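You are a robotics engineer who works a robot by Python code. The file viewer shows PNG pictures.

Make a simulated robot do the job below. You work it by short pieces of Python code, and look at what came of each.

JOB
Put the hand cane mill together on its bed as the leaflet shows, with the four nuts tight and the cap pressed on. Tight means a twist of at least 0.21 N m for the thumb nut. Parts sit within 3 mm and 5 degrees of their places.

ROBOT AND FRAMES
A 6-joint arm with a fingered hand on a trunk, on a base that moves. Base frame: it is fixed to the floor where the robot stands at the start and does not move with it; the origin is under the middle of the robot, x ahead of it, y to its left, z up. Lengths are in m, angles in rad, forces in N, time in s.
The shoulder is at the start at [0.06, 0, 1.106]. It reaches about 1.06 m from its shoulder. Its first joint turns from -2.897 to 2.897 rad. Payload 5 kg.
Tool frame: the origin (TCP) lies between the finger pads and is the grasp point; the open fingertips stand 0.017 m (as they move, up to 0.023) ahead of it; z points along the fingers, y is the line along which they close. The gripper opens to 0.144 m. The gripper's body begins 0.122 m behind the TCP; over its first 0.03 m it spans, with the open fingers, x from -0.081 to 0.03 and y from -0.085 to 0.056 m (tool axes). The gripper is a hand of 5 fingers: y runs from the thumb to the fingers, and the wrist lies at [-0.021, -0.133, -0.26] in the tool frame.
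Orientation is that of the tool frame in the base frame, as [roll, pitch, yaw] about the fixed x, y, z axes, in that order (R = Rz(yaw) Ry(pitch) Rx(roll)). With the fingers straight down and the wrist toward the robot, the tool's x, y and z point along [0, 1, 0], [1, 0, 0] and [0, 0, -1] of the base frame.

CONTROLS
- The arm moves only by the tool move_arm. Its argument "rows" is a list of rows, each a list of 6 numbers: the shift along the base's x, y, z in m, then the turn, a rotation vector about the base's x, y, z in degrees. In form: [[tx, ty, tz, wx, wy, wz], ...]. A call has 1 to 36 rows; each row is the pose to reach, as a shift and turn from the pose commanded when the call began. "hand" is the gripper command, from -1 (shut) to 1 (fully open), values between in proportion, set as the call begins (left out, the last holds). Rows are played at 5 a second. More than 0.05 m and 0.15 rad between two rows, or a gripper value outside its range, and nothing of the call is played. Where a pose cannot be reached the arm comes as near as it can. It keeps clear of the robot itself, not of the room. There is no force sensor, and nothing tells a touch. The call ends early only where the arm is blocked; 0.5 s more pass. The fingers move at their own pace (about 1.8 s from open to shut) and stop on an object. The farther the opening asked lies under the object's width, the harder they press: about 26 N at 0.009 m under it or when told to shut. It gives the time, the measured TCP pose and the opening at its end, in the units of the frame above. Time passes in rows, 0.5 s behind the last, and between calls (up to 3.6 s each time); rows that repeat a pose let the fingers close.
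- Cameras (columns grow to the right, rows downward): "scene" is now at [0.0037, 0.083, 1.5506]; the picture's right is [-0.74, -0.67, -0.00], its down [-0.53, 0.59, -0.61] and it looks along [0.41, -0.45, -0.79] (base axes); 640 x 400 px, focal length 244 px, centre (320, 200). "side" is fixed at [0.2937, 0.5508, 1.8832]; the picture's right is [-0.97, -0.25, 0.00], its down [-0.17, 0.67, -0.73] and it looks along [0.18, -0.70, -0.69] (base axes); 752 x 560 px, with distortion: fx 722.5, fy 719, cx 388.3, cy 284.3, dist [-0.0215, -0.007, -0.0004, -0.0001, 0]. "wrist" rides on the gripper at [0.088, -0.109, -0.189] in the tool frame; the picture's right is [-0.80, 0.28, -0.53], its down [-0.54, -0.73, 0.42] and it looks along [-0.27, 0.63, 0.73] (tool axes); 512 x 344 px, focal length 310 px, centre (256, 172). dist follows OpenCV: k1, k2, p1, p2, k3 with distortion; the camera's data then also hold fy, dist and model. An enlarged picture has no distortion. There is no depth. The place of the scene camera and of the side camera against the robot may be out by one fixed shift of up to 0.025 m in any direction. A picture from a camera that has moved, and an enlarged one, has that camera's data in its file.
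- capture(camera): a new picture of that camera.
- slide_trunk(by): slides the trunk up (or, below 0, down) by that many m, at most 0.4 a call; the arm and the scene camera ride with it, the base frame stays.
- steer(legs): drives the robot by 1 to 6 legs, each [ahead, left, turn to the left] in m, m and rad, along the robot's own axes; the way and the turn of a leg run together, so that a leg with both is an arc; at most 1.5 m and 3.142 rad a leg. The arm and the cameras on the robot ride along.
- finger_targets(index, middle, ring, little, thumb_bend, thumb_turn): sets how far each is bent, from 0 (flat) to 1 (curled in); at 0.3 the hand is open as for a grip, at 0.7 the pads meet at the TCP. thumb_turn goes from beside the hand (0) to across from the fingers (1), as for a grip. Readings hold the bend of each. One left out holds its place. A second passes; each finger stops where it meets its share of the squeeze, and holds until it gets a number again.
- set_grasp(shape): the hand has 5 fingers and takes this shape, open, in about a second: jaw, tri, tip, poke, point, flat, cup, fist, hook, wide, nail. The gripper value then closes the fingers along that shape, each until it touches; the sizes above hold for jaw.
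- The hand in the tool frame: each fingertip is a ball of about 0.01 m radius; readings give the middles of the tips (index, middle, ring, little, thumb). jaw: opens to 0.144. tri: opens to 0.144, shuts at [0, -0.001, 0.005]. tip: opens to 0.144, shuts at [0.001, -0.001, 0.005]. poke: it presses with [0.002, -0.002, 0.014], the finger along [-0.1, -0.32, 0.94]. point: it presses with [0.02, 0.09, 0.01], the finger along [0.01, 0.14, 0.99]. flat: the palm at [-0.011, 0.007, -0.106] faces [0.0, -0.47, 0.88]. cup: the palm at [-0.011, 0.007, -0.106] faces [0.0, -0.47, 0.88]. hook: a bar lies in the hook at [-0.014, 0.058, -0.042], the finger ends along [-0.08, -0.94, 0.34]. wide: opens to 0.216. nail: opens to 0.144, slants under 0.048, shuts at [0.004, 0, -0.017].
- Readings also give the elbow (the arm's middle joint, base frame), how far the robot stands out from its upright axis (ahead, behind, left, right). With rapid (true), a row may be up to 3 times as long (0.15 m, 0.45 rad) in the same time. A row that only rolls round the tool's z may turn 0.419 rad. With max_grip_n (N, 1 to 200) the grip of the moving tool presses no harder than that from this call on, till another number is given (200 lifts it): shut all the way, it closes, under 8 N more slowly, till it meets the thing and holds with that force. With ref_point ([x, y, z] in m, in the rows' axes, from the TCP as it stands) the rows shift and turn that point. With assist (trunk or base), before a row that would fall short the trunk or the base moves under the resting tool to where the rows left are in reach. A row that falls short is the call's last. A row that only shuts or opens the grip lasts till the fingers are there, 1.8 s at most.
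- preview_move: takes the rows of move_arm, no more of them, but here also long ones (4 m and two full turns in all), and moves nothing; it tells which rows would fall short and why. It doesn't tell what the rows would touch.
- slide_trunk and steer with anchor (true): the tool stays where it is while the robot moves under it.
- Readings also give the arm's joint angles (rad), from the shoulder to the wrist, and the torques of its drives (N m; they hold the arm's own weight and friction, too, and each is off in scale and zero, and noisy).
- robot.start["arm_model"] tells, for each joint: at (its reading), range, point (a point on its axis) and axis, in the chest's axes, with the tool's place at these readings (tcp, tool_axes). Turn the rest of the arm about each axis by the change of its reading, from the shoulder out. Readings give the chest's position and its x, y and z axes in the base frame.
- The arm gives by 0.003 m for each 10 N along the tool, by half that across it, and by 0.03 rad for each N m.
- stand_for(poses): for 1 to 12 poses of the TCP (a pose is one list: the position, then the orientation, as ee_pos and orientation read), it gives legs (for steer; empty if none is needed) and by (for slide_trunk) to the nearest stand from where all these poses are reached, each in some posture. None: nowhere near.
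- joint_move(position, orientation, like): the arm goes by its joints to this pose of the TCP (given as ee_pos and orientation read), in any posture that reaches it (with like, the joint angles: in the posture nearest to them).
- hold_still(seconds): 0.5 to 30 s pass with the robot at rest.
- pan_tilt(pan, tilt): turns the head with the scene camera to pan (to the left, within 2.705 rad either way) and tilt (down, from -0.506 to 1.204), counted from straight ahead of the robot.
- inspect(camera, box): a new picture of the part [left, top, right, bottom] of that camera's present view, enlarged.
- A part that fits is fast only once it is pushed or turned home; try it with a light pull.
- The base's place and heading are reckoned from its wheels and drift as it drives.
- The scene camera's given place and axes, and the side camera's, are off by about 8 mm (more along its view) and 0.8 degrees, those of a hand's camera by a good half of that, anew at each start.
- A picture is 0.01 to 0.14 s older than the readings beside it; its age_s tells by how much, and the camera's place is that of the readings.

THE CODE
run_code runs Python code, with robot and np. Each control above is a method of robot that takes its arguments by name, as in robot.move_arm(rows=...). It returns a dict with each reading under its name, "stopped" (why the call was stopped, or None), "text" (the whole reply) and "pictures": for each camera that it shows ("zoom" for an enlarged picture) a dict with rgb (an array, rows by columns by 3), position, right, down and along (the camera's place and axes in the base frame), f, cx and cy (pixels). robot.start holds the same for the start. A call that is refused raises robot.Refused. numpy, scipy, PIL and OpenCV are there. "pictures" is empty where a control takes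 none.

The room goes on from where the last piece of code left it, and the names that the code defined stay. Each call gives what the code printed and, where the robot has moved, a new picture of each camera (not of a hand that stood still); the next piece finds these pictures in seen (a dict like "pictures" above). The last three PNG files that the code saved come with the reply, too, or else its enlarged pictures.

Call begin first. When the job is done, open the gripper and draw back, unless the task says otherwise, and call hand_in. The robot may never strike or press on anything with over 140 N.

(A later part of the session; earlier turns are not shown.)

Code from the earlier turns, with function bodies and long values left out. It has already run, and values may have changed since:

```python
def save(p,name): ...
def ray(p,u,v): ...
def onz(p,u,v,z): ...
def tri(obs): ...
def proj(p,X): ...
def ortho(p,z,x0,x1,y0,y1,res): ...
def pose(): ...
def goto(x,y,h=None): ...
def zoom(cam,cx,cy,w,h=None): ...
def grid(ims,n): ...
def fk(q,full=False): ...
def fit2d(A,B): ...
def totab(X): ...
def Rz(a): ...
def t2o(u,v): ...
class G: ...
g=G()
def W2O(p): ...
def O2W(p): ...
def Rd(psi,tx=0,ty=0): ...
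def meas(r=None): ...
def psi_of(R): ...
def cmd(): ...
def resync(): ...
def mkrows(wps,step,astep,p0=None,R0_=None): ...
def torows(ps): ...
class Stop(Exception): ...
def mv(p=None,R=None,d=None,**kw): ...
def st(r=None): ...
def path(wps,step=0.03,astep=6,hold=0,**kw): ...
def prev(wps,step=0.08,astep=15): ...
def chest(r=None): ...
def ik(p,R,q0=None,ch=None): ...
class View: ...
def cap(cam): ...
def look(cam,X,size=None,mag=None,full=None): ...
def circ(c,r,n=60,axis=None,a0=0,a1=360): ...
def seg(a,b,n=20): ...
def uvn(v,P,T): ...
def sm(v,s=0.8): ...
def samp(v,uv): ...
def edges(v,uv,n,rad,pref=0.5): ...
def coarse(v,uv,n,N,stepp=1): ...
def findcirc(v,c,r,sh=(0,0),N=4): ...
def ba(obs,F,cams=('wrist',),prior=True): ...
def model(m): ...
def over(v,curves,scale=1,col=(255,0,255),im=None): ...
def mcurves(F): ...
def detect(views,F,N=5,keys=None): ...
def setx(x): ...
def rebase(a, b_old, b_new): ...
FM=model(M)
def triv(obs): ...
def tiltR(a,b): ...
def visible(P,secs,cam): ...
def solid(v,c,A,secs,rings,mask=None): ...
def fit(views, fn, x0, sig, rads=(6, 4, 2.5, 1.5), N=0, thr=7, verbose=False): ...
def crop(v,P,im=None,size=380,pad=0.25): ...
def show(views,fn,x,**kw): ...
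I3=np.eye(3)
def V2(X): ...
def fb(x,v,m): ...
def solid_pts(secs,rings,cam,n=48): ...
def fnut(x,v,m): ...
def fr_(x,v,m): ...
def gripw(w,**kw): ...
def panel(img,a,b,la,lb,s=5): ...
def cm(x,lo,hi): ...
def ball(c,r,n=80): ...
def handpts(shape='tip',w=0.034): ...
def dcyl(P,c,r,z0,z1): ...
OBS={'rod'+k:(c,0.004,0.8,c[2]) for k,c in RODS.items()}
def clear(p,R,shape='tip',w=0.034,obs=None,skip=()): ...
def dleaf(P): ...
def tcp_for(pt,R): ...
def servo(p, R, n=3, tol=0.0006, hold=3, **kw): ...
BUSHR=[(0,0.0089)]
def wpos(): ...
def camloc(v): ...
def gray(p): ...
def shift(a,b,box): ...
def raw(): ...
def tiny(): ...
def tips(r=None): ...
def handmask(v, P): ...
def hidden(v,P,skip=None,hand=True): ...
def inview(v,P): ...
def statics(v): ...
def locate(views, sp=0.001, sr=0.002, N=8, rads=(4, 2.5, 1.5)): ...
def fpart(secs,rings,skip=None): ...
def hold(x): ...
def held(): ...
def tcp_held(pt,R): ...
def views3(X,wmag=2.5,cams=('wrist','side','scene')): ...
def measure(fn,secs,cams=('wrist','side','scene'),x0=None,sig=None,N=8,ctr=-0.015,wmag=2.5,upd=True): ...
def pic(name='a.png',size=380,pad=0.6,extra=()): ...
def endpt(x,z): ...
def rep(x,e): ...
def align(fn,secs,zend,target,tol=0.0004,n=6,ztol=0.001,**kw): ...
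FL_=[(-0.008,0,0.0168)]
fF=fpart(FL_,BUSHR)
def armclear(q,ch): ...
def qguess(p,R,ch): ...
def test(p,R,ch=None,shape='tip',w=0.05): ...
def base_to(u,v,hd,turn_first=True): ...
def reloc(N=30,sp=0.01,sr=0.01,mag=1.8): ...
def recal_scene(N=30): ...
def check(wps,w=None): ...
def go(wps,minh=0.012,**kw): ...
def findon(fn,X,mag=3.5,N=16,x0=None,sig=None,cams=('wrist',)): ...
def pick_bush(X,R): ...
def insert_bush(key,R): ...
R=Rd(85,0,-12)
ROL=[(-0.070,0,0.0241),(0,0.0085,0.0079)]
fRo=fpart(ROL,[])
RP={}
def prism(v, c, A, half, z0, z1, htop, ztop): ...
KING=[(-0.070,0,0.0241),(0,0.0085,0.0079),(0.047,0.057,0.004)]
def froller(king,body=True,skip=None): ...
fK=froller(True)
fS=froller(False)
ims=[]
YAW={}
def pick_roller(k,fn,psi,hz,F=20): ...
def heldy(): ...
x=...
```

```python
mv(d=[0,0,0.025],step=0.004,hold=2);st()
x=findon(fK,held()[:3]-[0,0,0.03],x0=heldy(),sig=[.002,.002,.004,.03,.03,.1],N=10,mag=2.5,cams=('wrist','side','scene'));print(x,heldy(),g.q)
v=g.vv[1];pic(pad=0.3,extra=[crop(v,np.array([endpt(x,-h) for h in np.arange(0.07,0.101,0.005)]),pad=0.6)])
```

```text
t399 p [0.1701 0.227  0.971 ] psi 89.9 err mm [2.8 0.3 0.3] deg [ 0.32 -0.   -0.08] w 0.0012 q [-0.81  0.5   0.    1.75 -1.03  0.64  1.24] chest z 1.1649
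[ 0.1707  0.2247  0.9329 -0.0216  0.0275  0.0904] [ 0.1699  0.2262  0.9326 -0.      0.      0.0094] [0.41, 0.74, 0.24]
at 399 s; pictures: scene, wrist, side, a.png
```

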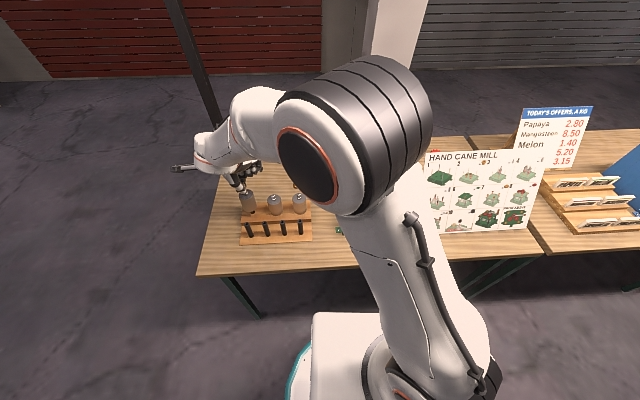

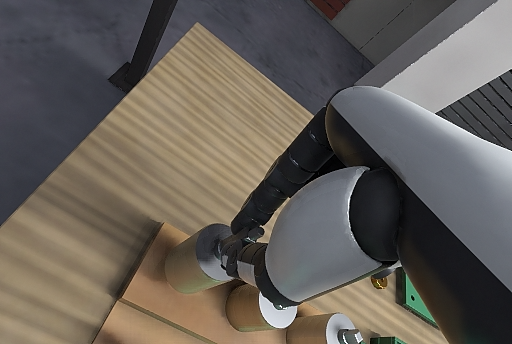

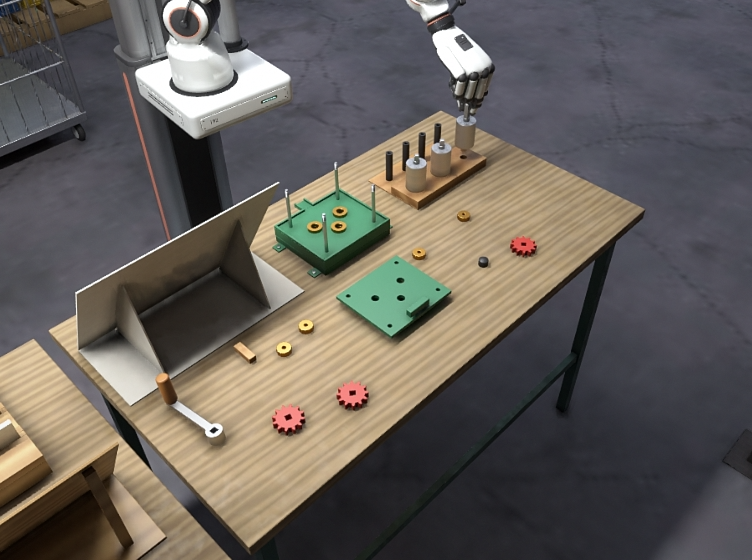

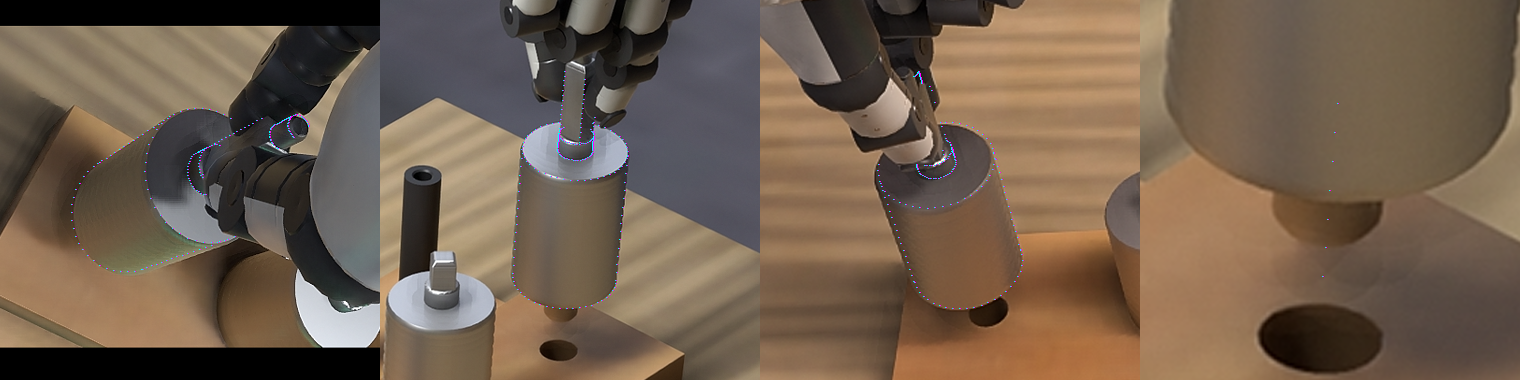

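```python
def hold(x):
    p,R=meas();g.hp=R.T@(np.array(x[:3])-p);g.hA=R.T@tiltR(x[3],x[4]);g.hyaw=x[5]-np.radians(psi_of(R)) if len(x)>5 else None
def held():
    p,R=meas();z=R@g.hA[:,2];x=np.r_[p+R@g.hp,-z[1],z[0]]
    return x if g.hyaw is None else np.r_[x,g.hyaw+np.radians(psi_of(R))]
x[5]=0;hold(x)
KING=[(-0.089,-0.070,0.0079),(-0.070,0,0.0241),(0,0.0085,0.0079),(0.047,0.057,0.004)];ROL=KING[:3]
fK=froller(True);fS=froller(False)
TK=g.solids['bushK'][0]
go([([0.17,0.227,1.10],90),([0.35,0.23,1.10],60),([0.52,0.225,1.10],10),(tcp_held(TK+[0,0,0.215],Rd(0)),0)],step=0.015,astep=3,hold=2)
go([(tcp_held(TK+[0,0,0.089+0.015],Rd(0))+g.off,0)],step=0.012,hold=4,minh=0.005);st()
x=measure(fK,KING,ctr=-0.04,wmag=2,N=12);rep(x,endpt(x,-0.089)-TK);print(np.degrees(x[5]),g.lqs);pic(pad=0.2,size=450)
```

```text
t413 p [0.602  0.2206 0.9875] psi 0.0 err mm [ 2.  -1.  -1.9] deg [-0.06 -0.32  0.01] w 0.0012 q [-0.25  0.42  0.    1.82 -1.1   1.35  1.75] chest z 1.1651
err mm [-5.7   1.37 12.56] tilt [0.8 1.9] ['wr', 'si', 'sc'] [0.54, 0.65, 0.72] w 0.0012
-91.40522709875441 [(0.92, 331), (0.91, 814)]
at 413 s; pictures: scene, wrist, side, a.png
```

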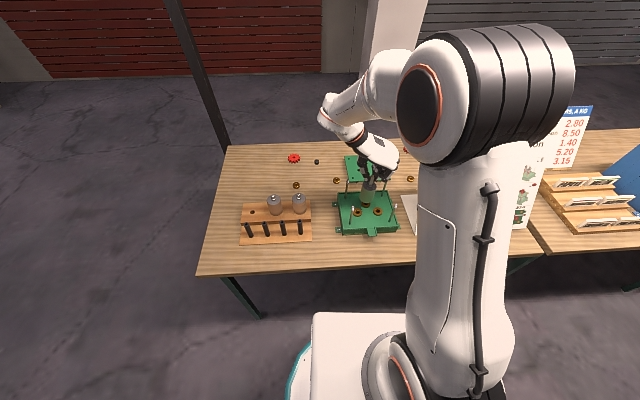

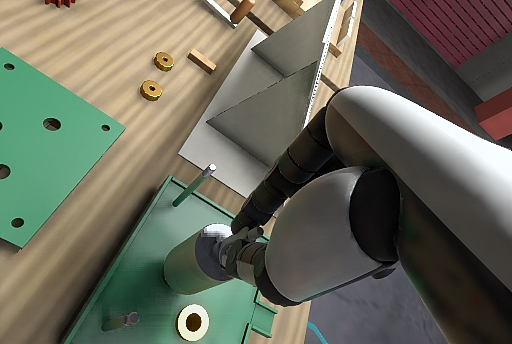

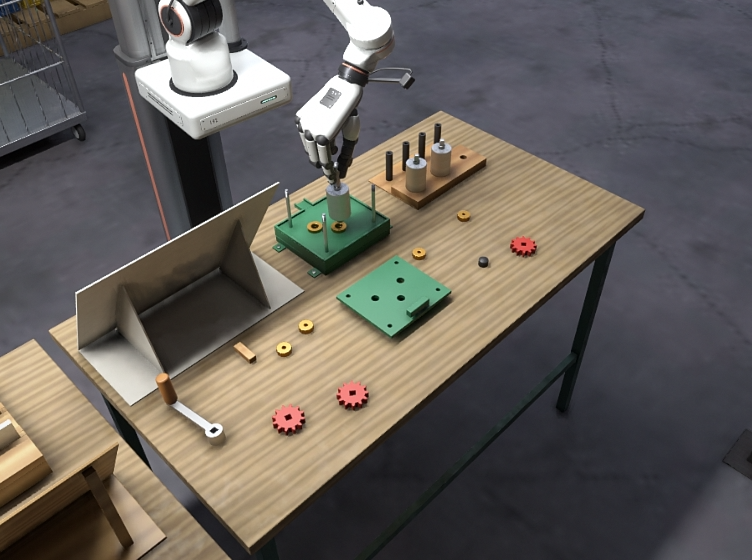

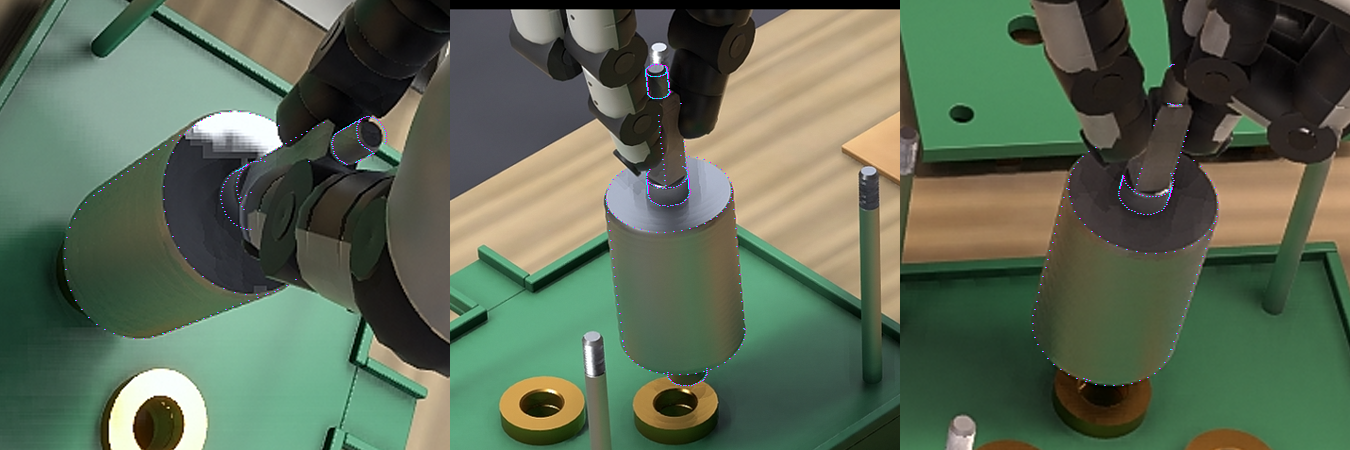

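```python
def correct(x,zend,target,kt=1.0,k=1.0,dyaw=0,step=0.005,hold=2):
    Q=Rz(dyaw)@tiltR(-kt*x[3],-kt*x[4]);e=endpt(x,zend);cp,cR=cmd();mp=meas()[0]
    d=(Q@(mp-e)+e-mp)+k*(target-e);mv(cp+d,Q@cR,step=step,astep=2,hold=hold)
def align(fn,secs,zend,target,tol=0.0005,n=6,ztol=0.001,ttol=0.8,yaw=None,ytol=1.2,**kw):
    for i in range(n+1):
        x=measure(fn,secs,**kw);e=endpt(x,zend)-target;rep(x,e);t=np.degrees(np.hypot(x[3],x[4]))
        dy=0 if yaw is None else np.radians((yaw-np.degrees(x[5])+45)%90-45)
        if yaw is not None: print('   yaw err %.1f'%-np.degrees(dy))
        if (np.hypot(*e[:2])<tol and abs(e[2])<ztol and t<ttol and abs(np.degrees(dy))<ytol) or i==n: return x,e
        correct(x,zend,target,kt=0.9 if t>ttol else 0,k=1 if np.linalg.norm(e)>0.002 else 0.75,dyaw=dy if abs(np.degrees(dy))>ytol else 0)
def lower(fn,secs,zend,T,depths,kxy=0.6,**kw):
    # lower the held part so that its end reaches each depth under T in turn; stop if it lags
    x=g.x;e=endpt(x,zend)-T
    for i,dp in enumerate(depths):
        dz=-dp-e[2];k=kxy if i else 0
        mv(d=[-k*e[0],-k*e[1],dz],step=0.002,hold=2);x=measure(fn,secs,**kw);e=endpt(x,zend)-T;rep(x,e)
        if e[2]>-dp+0.002: print('lags');return False
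    return True
kw=dict(ctr=-0.04,wmag=2,N=10)
x,e=align(fK,KING,-0.089,TK+[0,0,0.003],**kw)
ok=lower(fK,KING,-0.089,TK,[0.003,0.009,0.015,0.0185],**kw);st();print(np.degrees(g.x[5]));pic(pad=0.2)
```

```text
err mm [-5.72  1.29  9.58] tilt [0.7 1.8] ['wr', 'si', 'sc'] [0.59, 0.65, 0.68] w 0.0012
err mm [-1.6   3.27  0.65] tilt [1.7 0.7] ['wr', 'si', 'sc'] [0.55, 0.6, 0.72] w 0.0012
err mm [0.78 0.34 0.24] tilt [0.1 0.2] ['wr', 'si', 'sc'] [0.52, 0.61, 0.73] w 0.0012
err mm [-0.45  0.72 -0.63] tilt [0.2 0.2] ['wr', 'si', 'sc'] [0.59, 0.63, 0.65] w 0.0012
err mm [-1.18  1.18 -0.34] tilt [0.4 0.5] ['wr', 'si', 'sc'] [0.55, 0.61, 0.67] w 0.0012
err mm [-0.24 -1.26  0.24] tilt [0.2 0.6] ['wr', 'si', 'sc'] [0.49, 0.61, 0.7] w 0.0012
err mm [ 0.99 -0.96  0.35] tilt [-0.2  0.2] ['wr', 'si', 'sc'] [0.62, 0.61, 0.69] w 0.0012
err mm [ 0.06  0.23 -2.67] tilt [0.3 0.7] ['wr', 'si', 'sc'] [0.56, 0.58, 0.72] w 0.0012
err mm [ 0.25  0.09 -8.8 ] tilt [0.2 0.5] ['wr', 'si', 'sc'] [0.55, 0.61, 0.65] w 0.0015
err mm [ -0.31   0.53 -15.3 ] tilt [0.4 0.1] ['wr', 'si', 'sc'] [0.55, 0.63, 0.67] w 0.0015
err mm [ -0.23   0.03 -18.76] tilt [0.7 0.3] ['wr', 'si', 'sc'] [0.6, 0.6, 0.72] w 0.0015
t422 p [0.6041 0.2207 0.9563] psi -0.0 err mm [ 1.1  0.1 -1.4] deg [ 0.01 -0.01 -0.07] w 0.0015 q [-0.26  0.5   0.    1.8  -1.13  1.35  1.78] chest z 1.1652
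-91.28642528979105
at 422 s; pictures: scene, wrist, side, a.png
```

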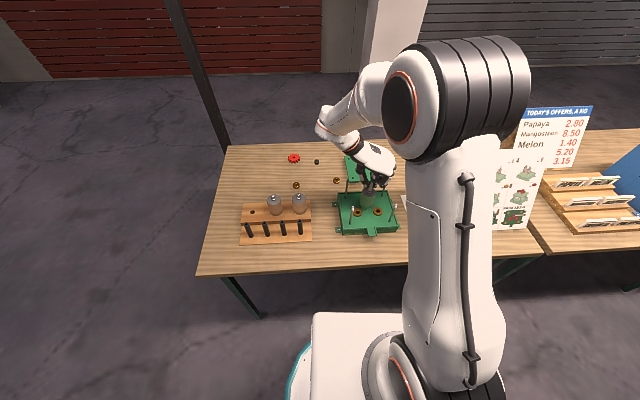

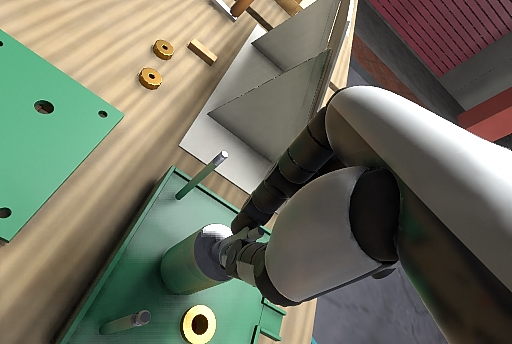

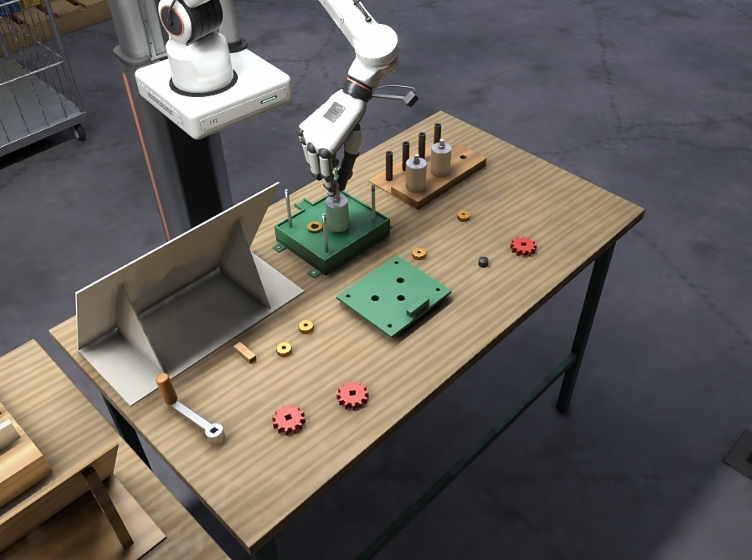

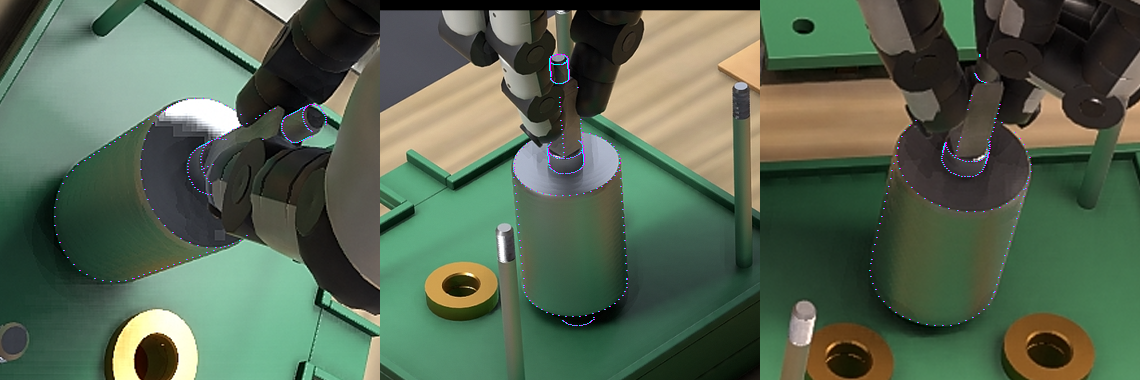

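```python
def finish_roller(fn,secs,key,ztop):
    T=FM['b'+key]
    for i in range(3):
        x=g.x;e=endpt(x,ztop)-T;print('top off',np.round(e[:2]*1e3,2))
        if np.hypot(*e[:2])<0.0006 and i: break
        mv(d=[-0.8*e[0],-0.8*e[1],-0.001 if i==0 else 0],hold=2);x=measure(fn,secs,**kw)
    gripw(0.028,hold=6);mv(d=[0,0,0.05],step=0.006);mv(d=[0,0,0.03],hold=2)
    s2=secs[1:];x=measure(fn,s2,x0=x,upd=False,**kw);rep(x,x[:3]-T);print('top off',np.round((endpt(x,ztop)-T)*1e3,2),'bottom',np.round((endpt(x,-0.07)-T)*1e3,2),'yaw',np.degrees(x[5]));pic(pad=0.2)
    g.solids['roller'+key]=(x[:3],tiltR(x[3],x[4]),s2,[]);g.solids.pop('bush'+key,None);g.rx=getattr(g,'rx',{});g.rx[key]=x
    OBS['roller'+key]=(x[:3],0.0245,0.84,x[2]);OBS['shaft'+key]=(x[:3],0.008,0.84,x[2]+(0.059 if key=='K' else 0.023))
finish_roller(fK,KING,'K',0.03)
```

```text
top off [ 1.46 -1.81]
top off [ 0.97 -0.74]
top off [ 0.06 -0.73]
err mm [-0.04 -0.15 78.17] tilt [-0.1  0. ] ['wr', 'si', 'sc'] [0.67, 0.7, 0.61] w 0.0307
top off [ -0.02  -0.1  108.17] bottom [-0.08 -0.28  8.17] yaw -89.28896028707443
at 430 s; pictures: scene, wrist, side, a.png
```

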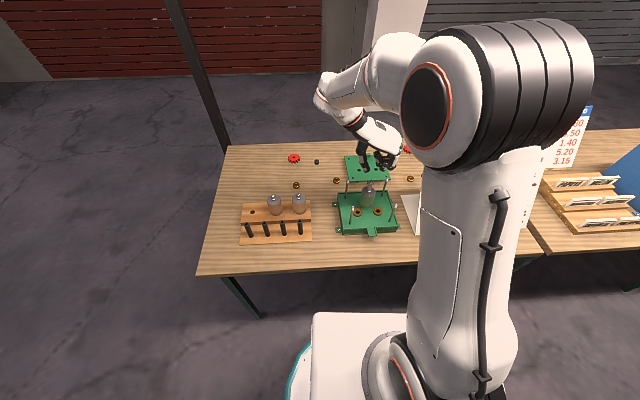

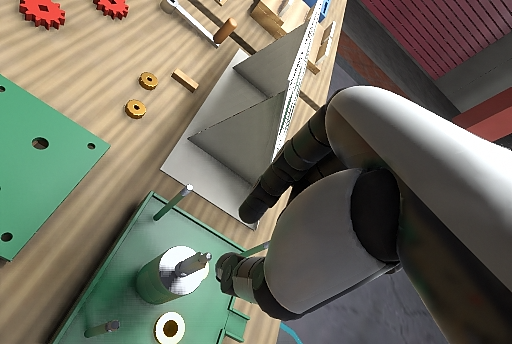

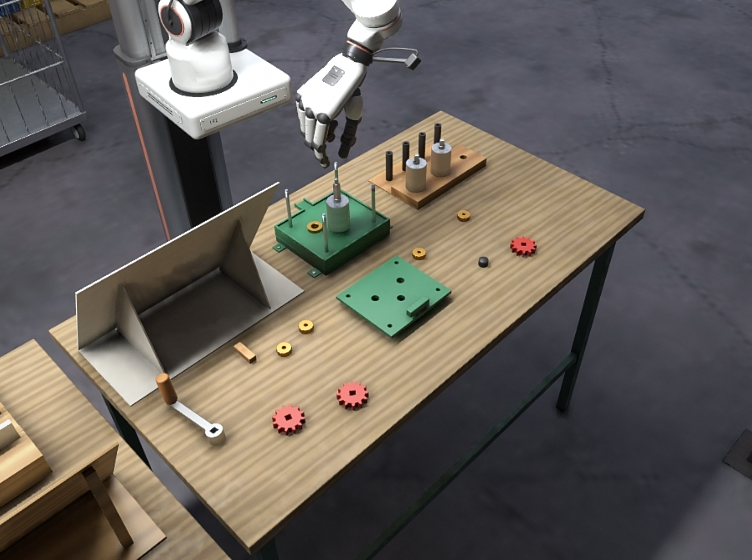

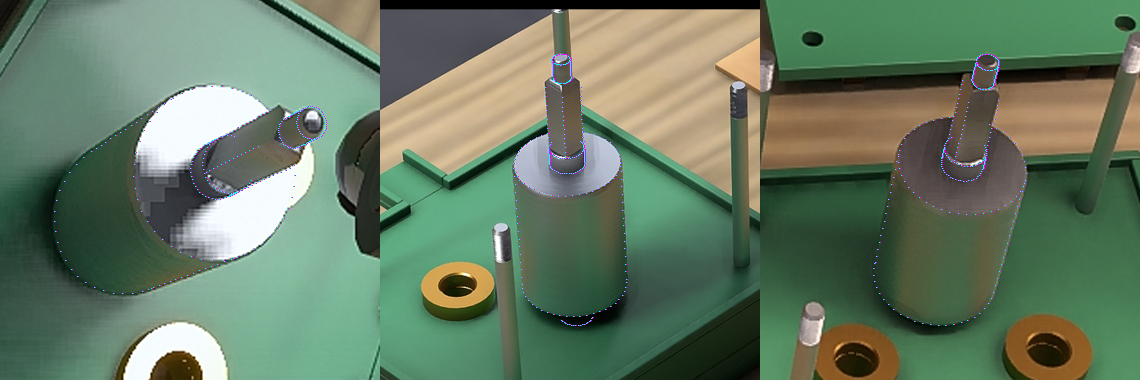

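```python
def pick_roller(k,fn,psi,hz,F=22):
    X=RP[k];R=Rd(psi,-6,0)
    gripw(0.03)
    go([(tcp_for(X+[0,0,0.15],R),R),(tcp_for(X+[0,0,0.075],R),R)]);servo(tcp_for(X+[0,0,0.042],R),R,n=1,step=0.015)
    x=findon(fn,X,x0=[*X,0,0,np.radians(YAW[k])],sig=[.003,.003,0,0,0,.1],N=10,mag=3);print('found',x,g.q)
    if g.q[0]>0.5: X=x[:3]
    print(servo(tcp_for(X+[0,0,hz],R),R,step=0.008))
    mv(hand=-1,max_grip_n=F,hold=6);st();print(tips()[[0,4]]-X);hold([*X,0,0,np.radians(YAW[k])])
    mv(d=[0,0,0.035],step=0.003,hold=2)
    x=findon(fn,held()[:3]-[0,0,0.03],x0=held(),sig=[.002,.002,.003,.04,.04,.05],N=10,mag=2.2,cams=('wrist','side'));print(x,held(),g.q);hold(x)
print(test(FM['bL']+[0,0,0.1],Rd(-45,-6,0),w=0.03),test(FM['bR']+[0,0,0.1],Rd(45,-6,0),w=0.03))
go([([0.58,0.222,1.07],0),([0.45,0.222,1.07],30)])
pick_roller('r2',fS,45,0.016);pic(pad=0.2)
```

```text
(array([-0.28,  0.73,  0.  ,  1.5 , -1.  ,  1.91,  2.07]), np.float64(0.0), 'arm-leaf 0.299', 'hand 0.024 rollerK') (array([-0.13,  0.22,  0.  ,  2.33, -1.68,  0.61,  2.03]), np.float64(0.0), 'arm-leaf 0.263', 'hand 0.024 rollerK')
found [0.3532 0.2258 0.8949 0.     0.     0.7665] [0.5]
[-0.0005 -0.      0.0003]
t443 p [0.3509 0.2253 0.9153] psi 44.8 err mm [ 2.8 -0.9 -1.8] deg [-0.17  0.17 -0.17] w 0.0111 q [-0.71  0.55  0.    1.89 -1.32  1.04  1.89] chest z 1.1652
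[[ 0.0073  0.0089  0.0169]
 [-0.0147 -0.0171  0.014 ]]
[ 0.3466  0.2232  0.9339 -0.0042  0.0103  0.7225] [ 0.3498  0.2261  0.9306  0.0049 -0.0021  0.7701] [0.33, 0.07]
at 446 s; pictures: scene, wrist, side, a.png
```

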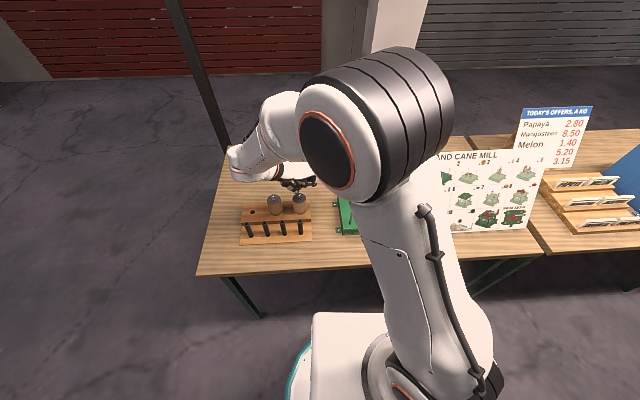

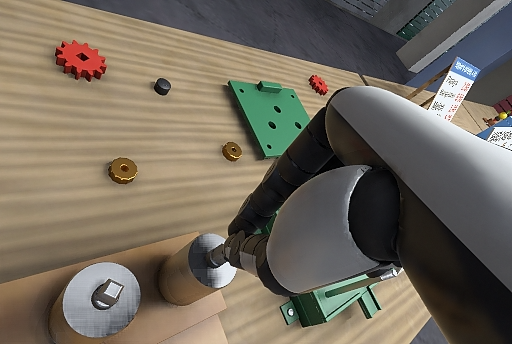

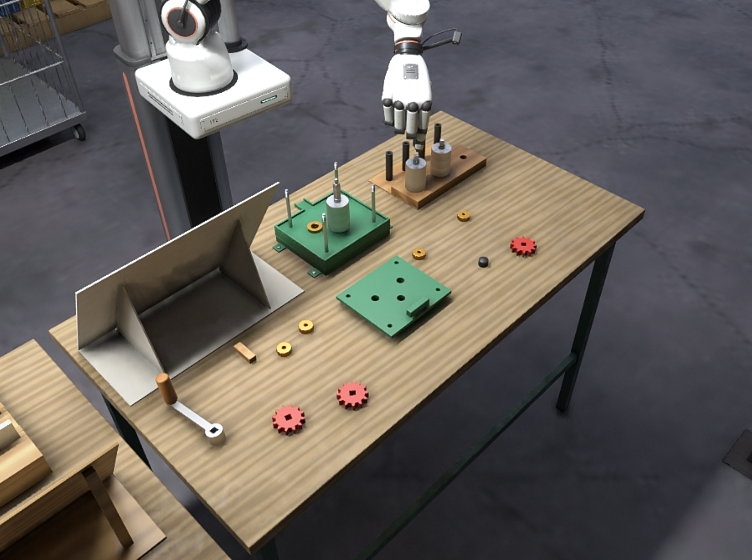

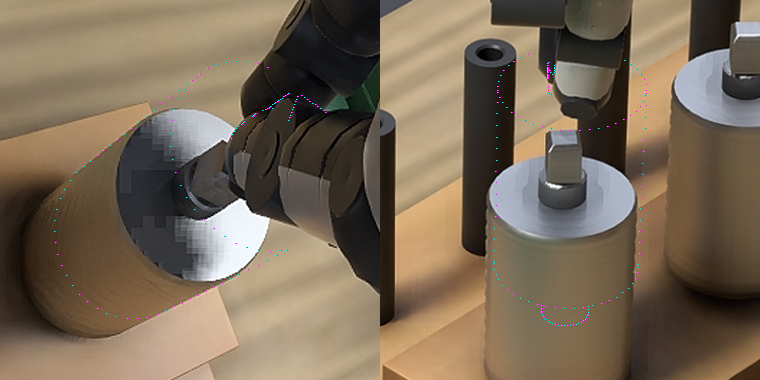

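```python
st();mv(d=[0,0,0.04],step=0.01)
def shape(s,w):
    g.last=robot.set_grasp(shape=s);g.shape=s;gripw(w,hold=6)
shape('tri',0.068)
x=findon(fS,RP['r2'],x0=[*RP['r2'],0,0,np.radians(44)],sig=[.002,.002,.001,0,0,.15],cams=('side',),N=4);print(x,g.q)
def pick_roller(k,fn,psi,F=25):
    X=RP[k];R=Rd(psi)
    go([(tcp_for(X+[0,0,0.075],R),R)]);servo(tcp_for(X+[0,0,0.042],R),R,n=1,step=0.015)
    print(servo(tcp_for(X+[0,0,-0.011],R),R,step=0.008))
    mv(hand=-1,max_grip_n=F,hold=8);st();print(tips()[[0,1,4]]-X);hold([*X,0,0,np.radians(YAW[k])])
    mv(d=[0,0,0.035],step=0.003,hold=2);st()
    x=findon(fn,held()[:3]-[0,0,0.03],x0=held(),sig=[.002,.002,.003,.04,.04,.05],N=10,mag=2.2,cams=('wrist','side'));print(x,held(),g.q);hold(x)
pick_roller('r2',fS,45);pic(pad=0.2)
```

```text
t446 p [0.3504 0.2263 0.951 ] psi 44.8 err mm [ 2.2  0.1 -1.1] deg [ 0.12  0.05 -0.17] w 0.0 q [-0.71  0.48  0.    1.88 -1.29  1.09  1.81] chest z 1.1652
[0.351  0.2246 0.8949 0.     0.     0.8247] [0.69]
[-0.0008 -0.0003 -0.0008]
t462 p [0.3505 0.224  0.8897] psi 45.0 err mm [ 2.2 -0.7 -0.8] deg [ 0.11 -0.11  0.  ] w 0.0406 q [-0.66  0.58  0.    1.87 -1.21  0.94  1.85] chest z 1.1648
[[ 0.0113  0.0284 -0.0108]
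 [ 0.0301  0.0117 -0.01  ]
 [-0.0229 -0.0242 -0.0093]]
t465 p [0.3503 0.2249 0.9231] psi 45.0 err mm [ 2.   0.2 -2.4] deg [ 0.19 -0.19  0.  ] w 0.04 q [-0.67  0.51  0.    1.87 -1.18  0.99  1.76] chest z 1.1647
[ 0.3513  0.2244  0.9293 -0.0048  0.0128  0.8384] [ 0.3501  0.2259  0.9283  0.0014 -0.0014  0.7703] [0.64, 0.51]
at 465 s; pictures: scene, wrist, side, a.png
```

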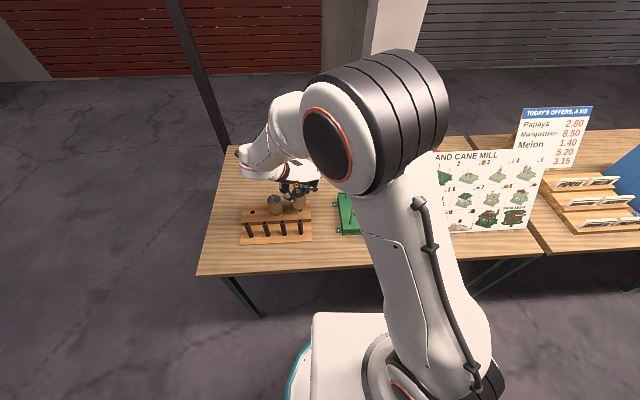

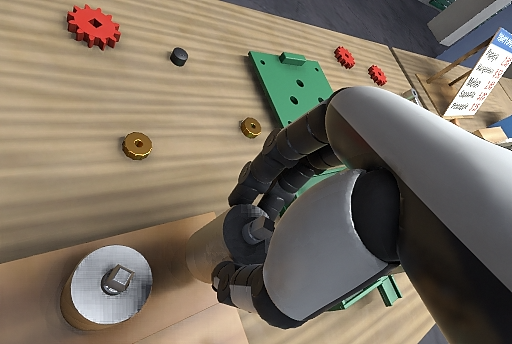

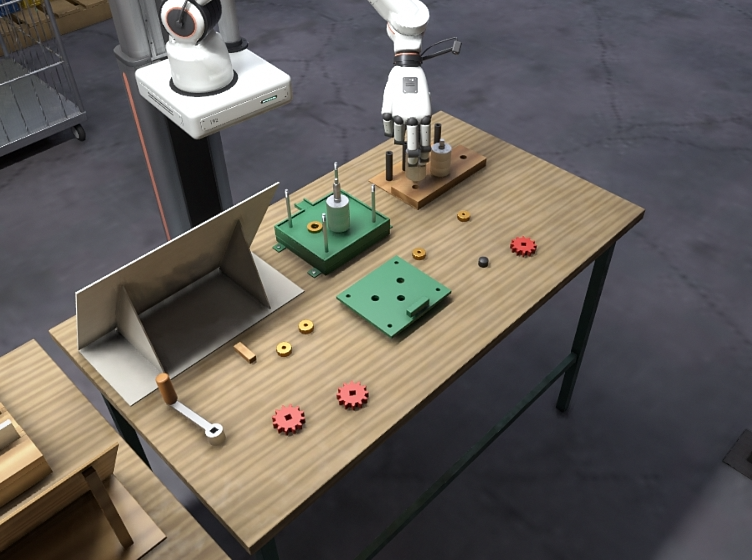

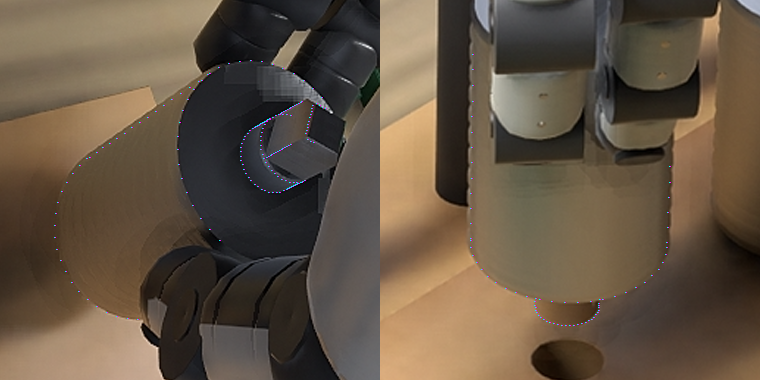

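```python
def place_roller(key,psi,away):
    T=g.solids['bush'+key][0];R=Rd(psi);away=np.array(away);p=cmd()[0]
    go([([p[0],p[1],1.09],cmd()[1]),(tcp_held(T+away+[0,0,0.245],R),R)],step=0.018,astep=4,hold=1)
    go([(tcp_held(T+away+[0,0,0.089+0.075],R)+g.off,R)],step=0.012,hold=2)
    x=measure(fS,ROL,**kw);rep(x,endpt(x,-0.089)-T-away)
    correct(x,-0.089,T+0.6*away+[0,0,0.012],step=0.008)
    x,e=align(fS,ROL,-0.089,T+[0,0,0.003],yaw=45,ytol=2,n=5,tol=0.0007,**kw)
    ok=lower(fS,ROL,-0.089,T,[0.003,0.009,0.015,0.0185],**kw);st();print(np.degrees(g.x[5]));pic(pad=0.2);return ok
ok=place_roller('R',45,[0.006,-0.006,0])
```

```text
err mm [-1.09  0.03 73.17] tilt [0.5 0.6] ['wr', 'si', 'sc'] [0.66, 0.63, 0.72] w 0.0386
err mm [ 2.2  -3.87 10.29] tilt [0.3 0.4] ['wr', 'si', 'sc'] [0.63, 0.57, 0.71] w 0.0387
   yaw err 3.1
err mm [-0.37  0.48 -0.86] tilt [0.  0.6] ['wr', 'si', 'sc'] [0.67, 0.51, 0.72] w 0.0387
   yaw err 0.2
err mm [-0.68  0.24 -2.28] tilt [0.3 0.4] ['wr', 'si', 'sc'] [0.68, 0.62, 0.69] w 0.0387
err mm [  0.25   0.06 -10.24] tilt [-0.2  0.3] ['wr', 'si', 'sc'] [0.69, 0.41, 0.69] w 0.0387
err mm [  0.49   0.13 -14.09] tilt [-0.2  0.6] ['wr', 'si', 'sc'] [0.66, 0.57, 0.62] w 0.0387
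err mm [  0.36   0.63 -18.44] tilt [-0.1  0.6] ['wr', 'si', 'sc'] [0.65, 0.42, 0.59] w 0.0387
t482 p [0.639  0.1845 0.9126] psi 41.9 err mm [ 2.6  0.5 -1.6] deg [0.05 0.14 0.05] w 0.0387 q [-0.09  0.29  0.    2.26 -1.46  0.57  1.87] chest z 1.1643
45.98283030464014
at 482 s; pictures: scene, wrist, side, a.png
```

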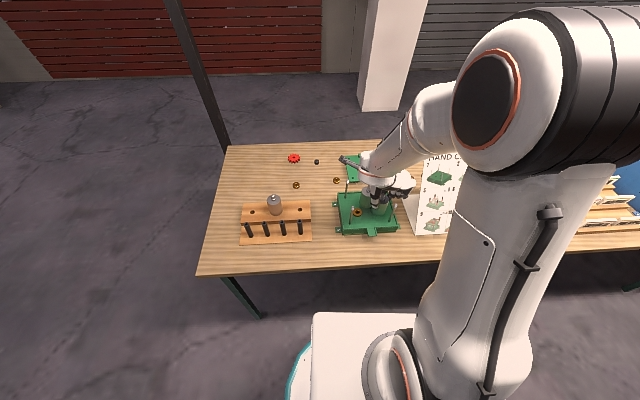

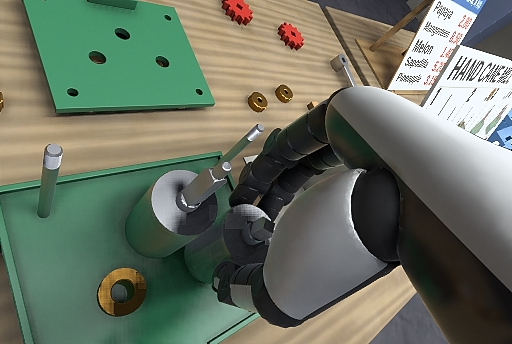

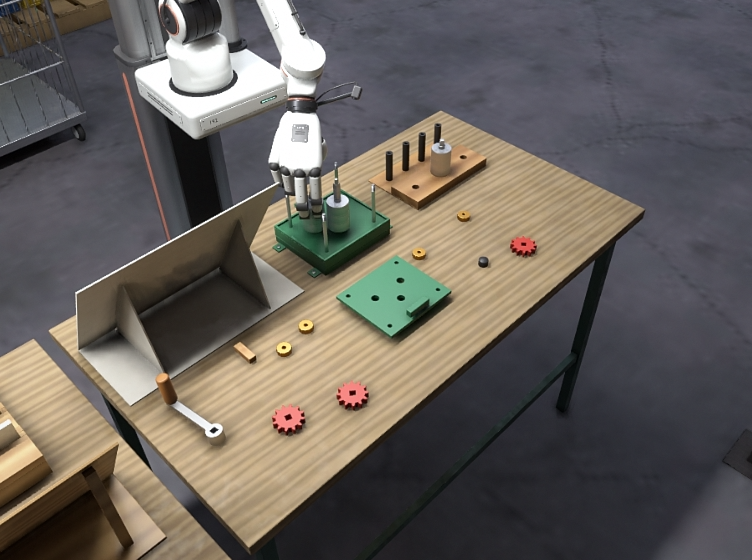

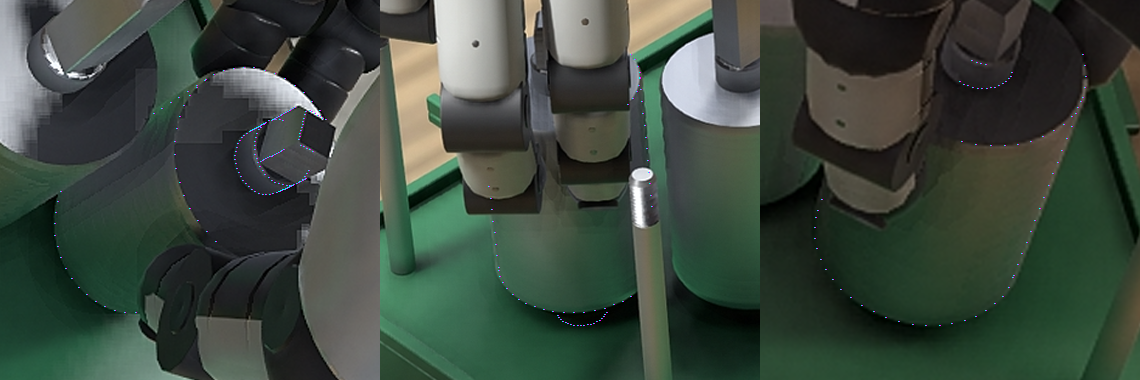

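```python
def finish_roller(fn,secs,key,ztop,w=0.056):
    T=FM['b'+key]
    for i in range(3):
        x=g.x;e=endpt(x,ztop)-T;print('top off',np.round(e[:2]*1e3,2))
        if np.hypot(*e[:2])<0.0007 and i: break
        mv(d=[-0.8*e[0],-0.8*e[1],-0.001 if i==0 else 0],hold=2);x=measure(fn,secs,**kw)
    gripw(w,hold=6);mv(d=[0,0,0.05],step=0.006);mv(d=[0,0,0.05],hold=2)
    s2=secs[1:];x=measure(fn,s2,x0=x,upd=False,**kw);rep(x,x[:3]-T);print('top off',np.round((endpt(x,ztop)-T)*1e3,2),'bottom',np.round((endpt(x,-0.07)-T)*1e3,2),'yaw',np.degrees(x[5]));pic(pad=0.2)
    g.solids['roller'+key]=(x[:3],tiltR(x[3],x[4]),s2,[]);g.solids.pop('bush'+key,None);g.rx[key]=x
    OBS['roller'+key]=(x[:3],0.0245,0.84,x[2]);OBS['shaft'+key]=(x[:3],0.008,0.84,x[2]+(0.059 if key=='K' else 0.023))
finish_roller(fS,ROL,'R',0.015)
gripw(0.068)
go([([0.63,0.185,1.06],45),([0.42,0.22,1.05],45),([0.26,0.225,1.02],45)])
pick_roller('r1',fS,45);pic('b.png',pad=0.2)
print(clear(FM['bL']+[0,0,0.072],Rd(-45),'tri',0.056),clear(FM['bL']+[0,0,0.072],Rd(-40),'tri',0.056))
```

```text
top off [2.58 0.02]
top off [-0.07 -0.4 ]
err mm [-0.03 -0.32 78.28] tilt [-0.1  0.3] ['wr', 'si', 'sc'] [0.75, 0.76, 0.65] w 0.0551
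top off [ 0.04 -0.29 93.28] bottom [-0.34 -0.5   8.28] yaw 44.947252370492095
[ 0.0005 -0.0002 -0.0005]
t503 p [0.2599 0.2256 0.8886] psi 45.1 err mm [ 1.4 -0.5 -1.8] deg [0.1  0.15 0.06] w 0.0412 q [-0.79  0.69  0.    1.67 -1.14  1.08  1.78] chest z 1.1637
[[ 0.0112  0.0303 -0.012 ]
 [ 0.0305  0.0134 -0.0121]
 [-0.0228 -0.0222 -0.0097]]
t506 p [0.2605 0.2268 0.924 ] psi 45.1 err mm [ 2.1  0.8 -1.4] deg [0.1  0.15 0.06] w 0.0406 q [-0.79  0.63  0.    1.67 -1.13  1.13  1.71] chest z 1.1653
[0.2619 0.2258 0.9293 0.0005 0.0118 0.8073] [ 0.2608  0.2263  0.9302 -0.      0.      0.7925] [0.67, 0.54]
(np.float64(0.004372399417180553), 'rollerR') (np.float64(6.91155210191842e-05), 'rollerR')
at 506 s; pictures: scene, wrist, side, a.png, b.png
```

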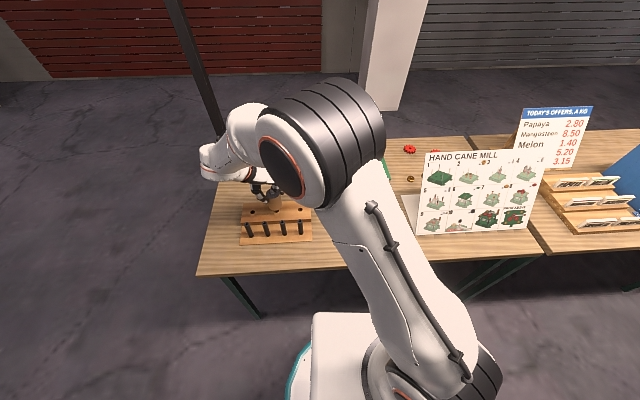

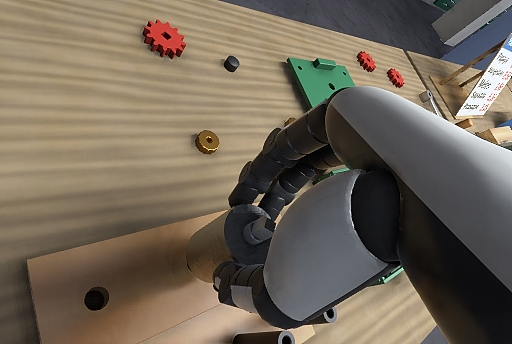

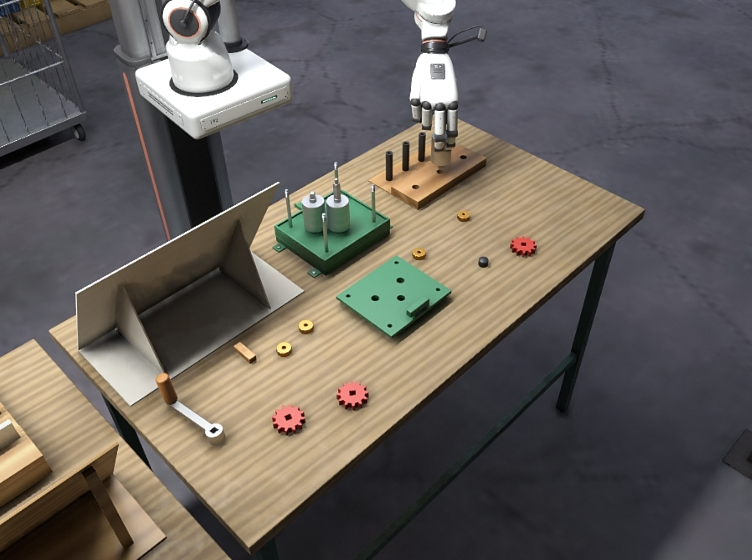

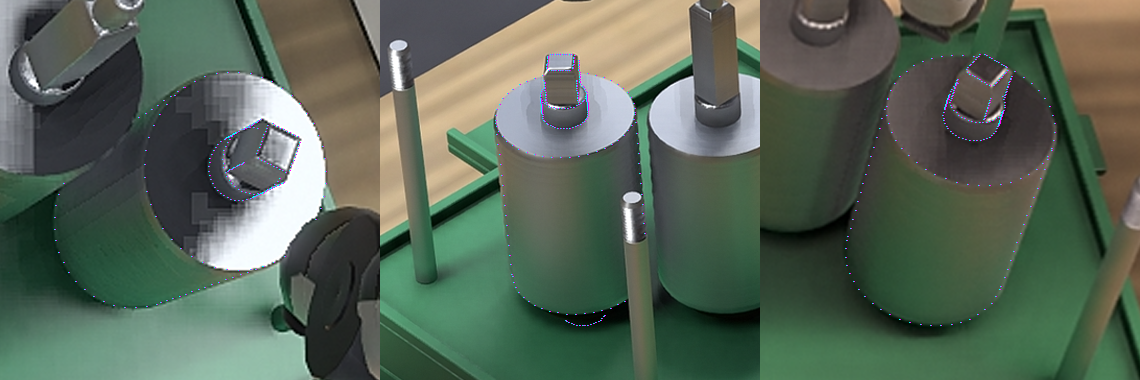

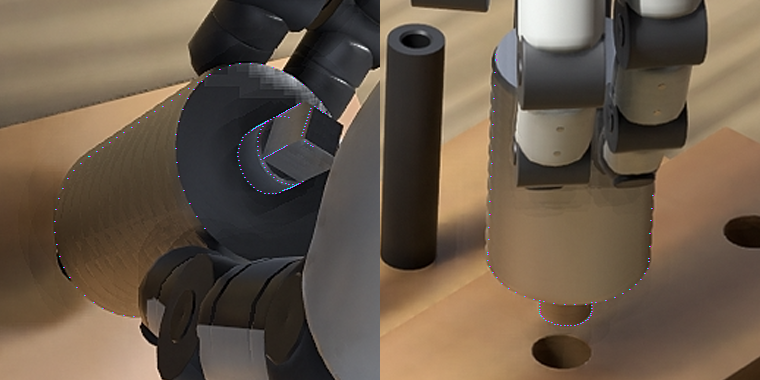

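```python
_go=go
def go(wps,minh=0.012,**kw): return _go(wps,minh=min(minh,g.minh),**kw)
g.minh=0.005
go([([0.26,0.226,1.09],45),([0.48,0.19,1.09],0)],step=0.018,astep=4)
ok=place_roller('L',-45,[-0.006,-0.006,0])
if ok: finish_roller(fS,ROL,'L',0.015,w=0.054)
g.minh=0.012
```

```text
err mm [ 0.41  1.49 74.81] tilt [ 0.7 -1.3] ['wr', 'si', 'sc'] [0.74, 0.63, 0.57] w 0.0395
err mm [-0.93 -3.77  9.48] tilt [-0.2 -0.3] ['wr', 'si', 'sc'] [0.64, 0.68, 0.62] w 0.0394
   yaw err 1.8
err mm [-0.63  1.26 -0.86] tilt [ 0.  -0.5] ['wr', 'si', 'sc'] [0.66, 0.74, 0.64] w 0.0394
   yaw err 1.7
err mm [-0.25  0.26 -0.1 ] tilt [0.2 0. ] ['wr', 'si', 'sc'] [0.71, 0.69, 0.59] w 0.0394
   yaw err 1.9
err mm [ 0.02 -0.96 -3.9 ] tilt [ 0.3 -0.3] ['wr', 'si', 'sc'] [0.71, 0.65, 0.71] w 0.0394
err mm [-0.04 -0.35 -8.38] tilt [ 0.2 -0.5] ['wr', 'si', 'sc'] [0.68, 0.68, 0.83] w 0.0391
err mm [  0.17   0.51 -15.36] tilt [ 0.7 -1.3] ['wr', 'si', 'sc'] [0.67, 0.67, 0.69] w 0.0391
err mm [ -0.08   0.27 -17.7 ] tilt [ 0.6 -1.2] ['wr', 'si', 'sc'] [0.67, 0.66, 0.69] w 0.0386
t524 p [0.5621 0.1854 0.9134] psi -45.0 err mm [ 2.1  0.2 -1.9] deg [-0.02 -0.32  0.04] w 0.0386 q [-0.25  0.69  0.    1.58 -0.87  1.72  2.14] chest z 1.1647
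-41.91340547476981
top off [-2.55 -1.13]
top off [-1.03  0.08]
top off [0.77 1.11]
err mm [ 0.53  0.13 78.39] tilt [0.4 0.5] ['wr', 'si', 'sc'] [0.82, 0.57, 0.73] w 0.0527
top off [ 0.66  0.04 93.39] bottom [-0.11  0.56  8.39] yaw -43.50215068786538
at 532 s; pictures: scene, wrist, side, a.png
```

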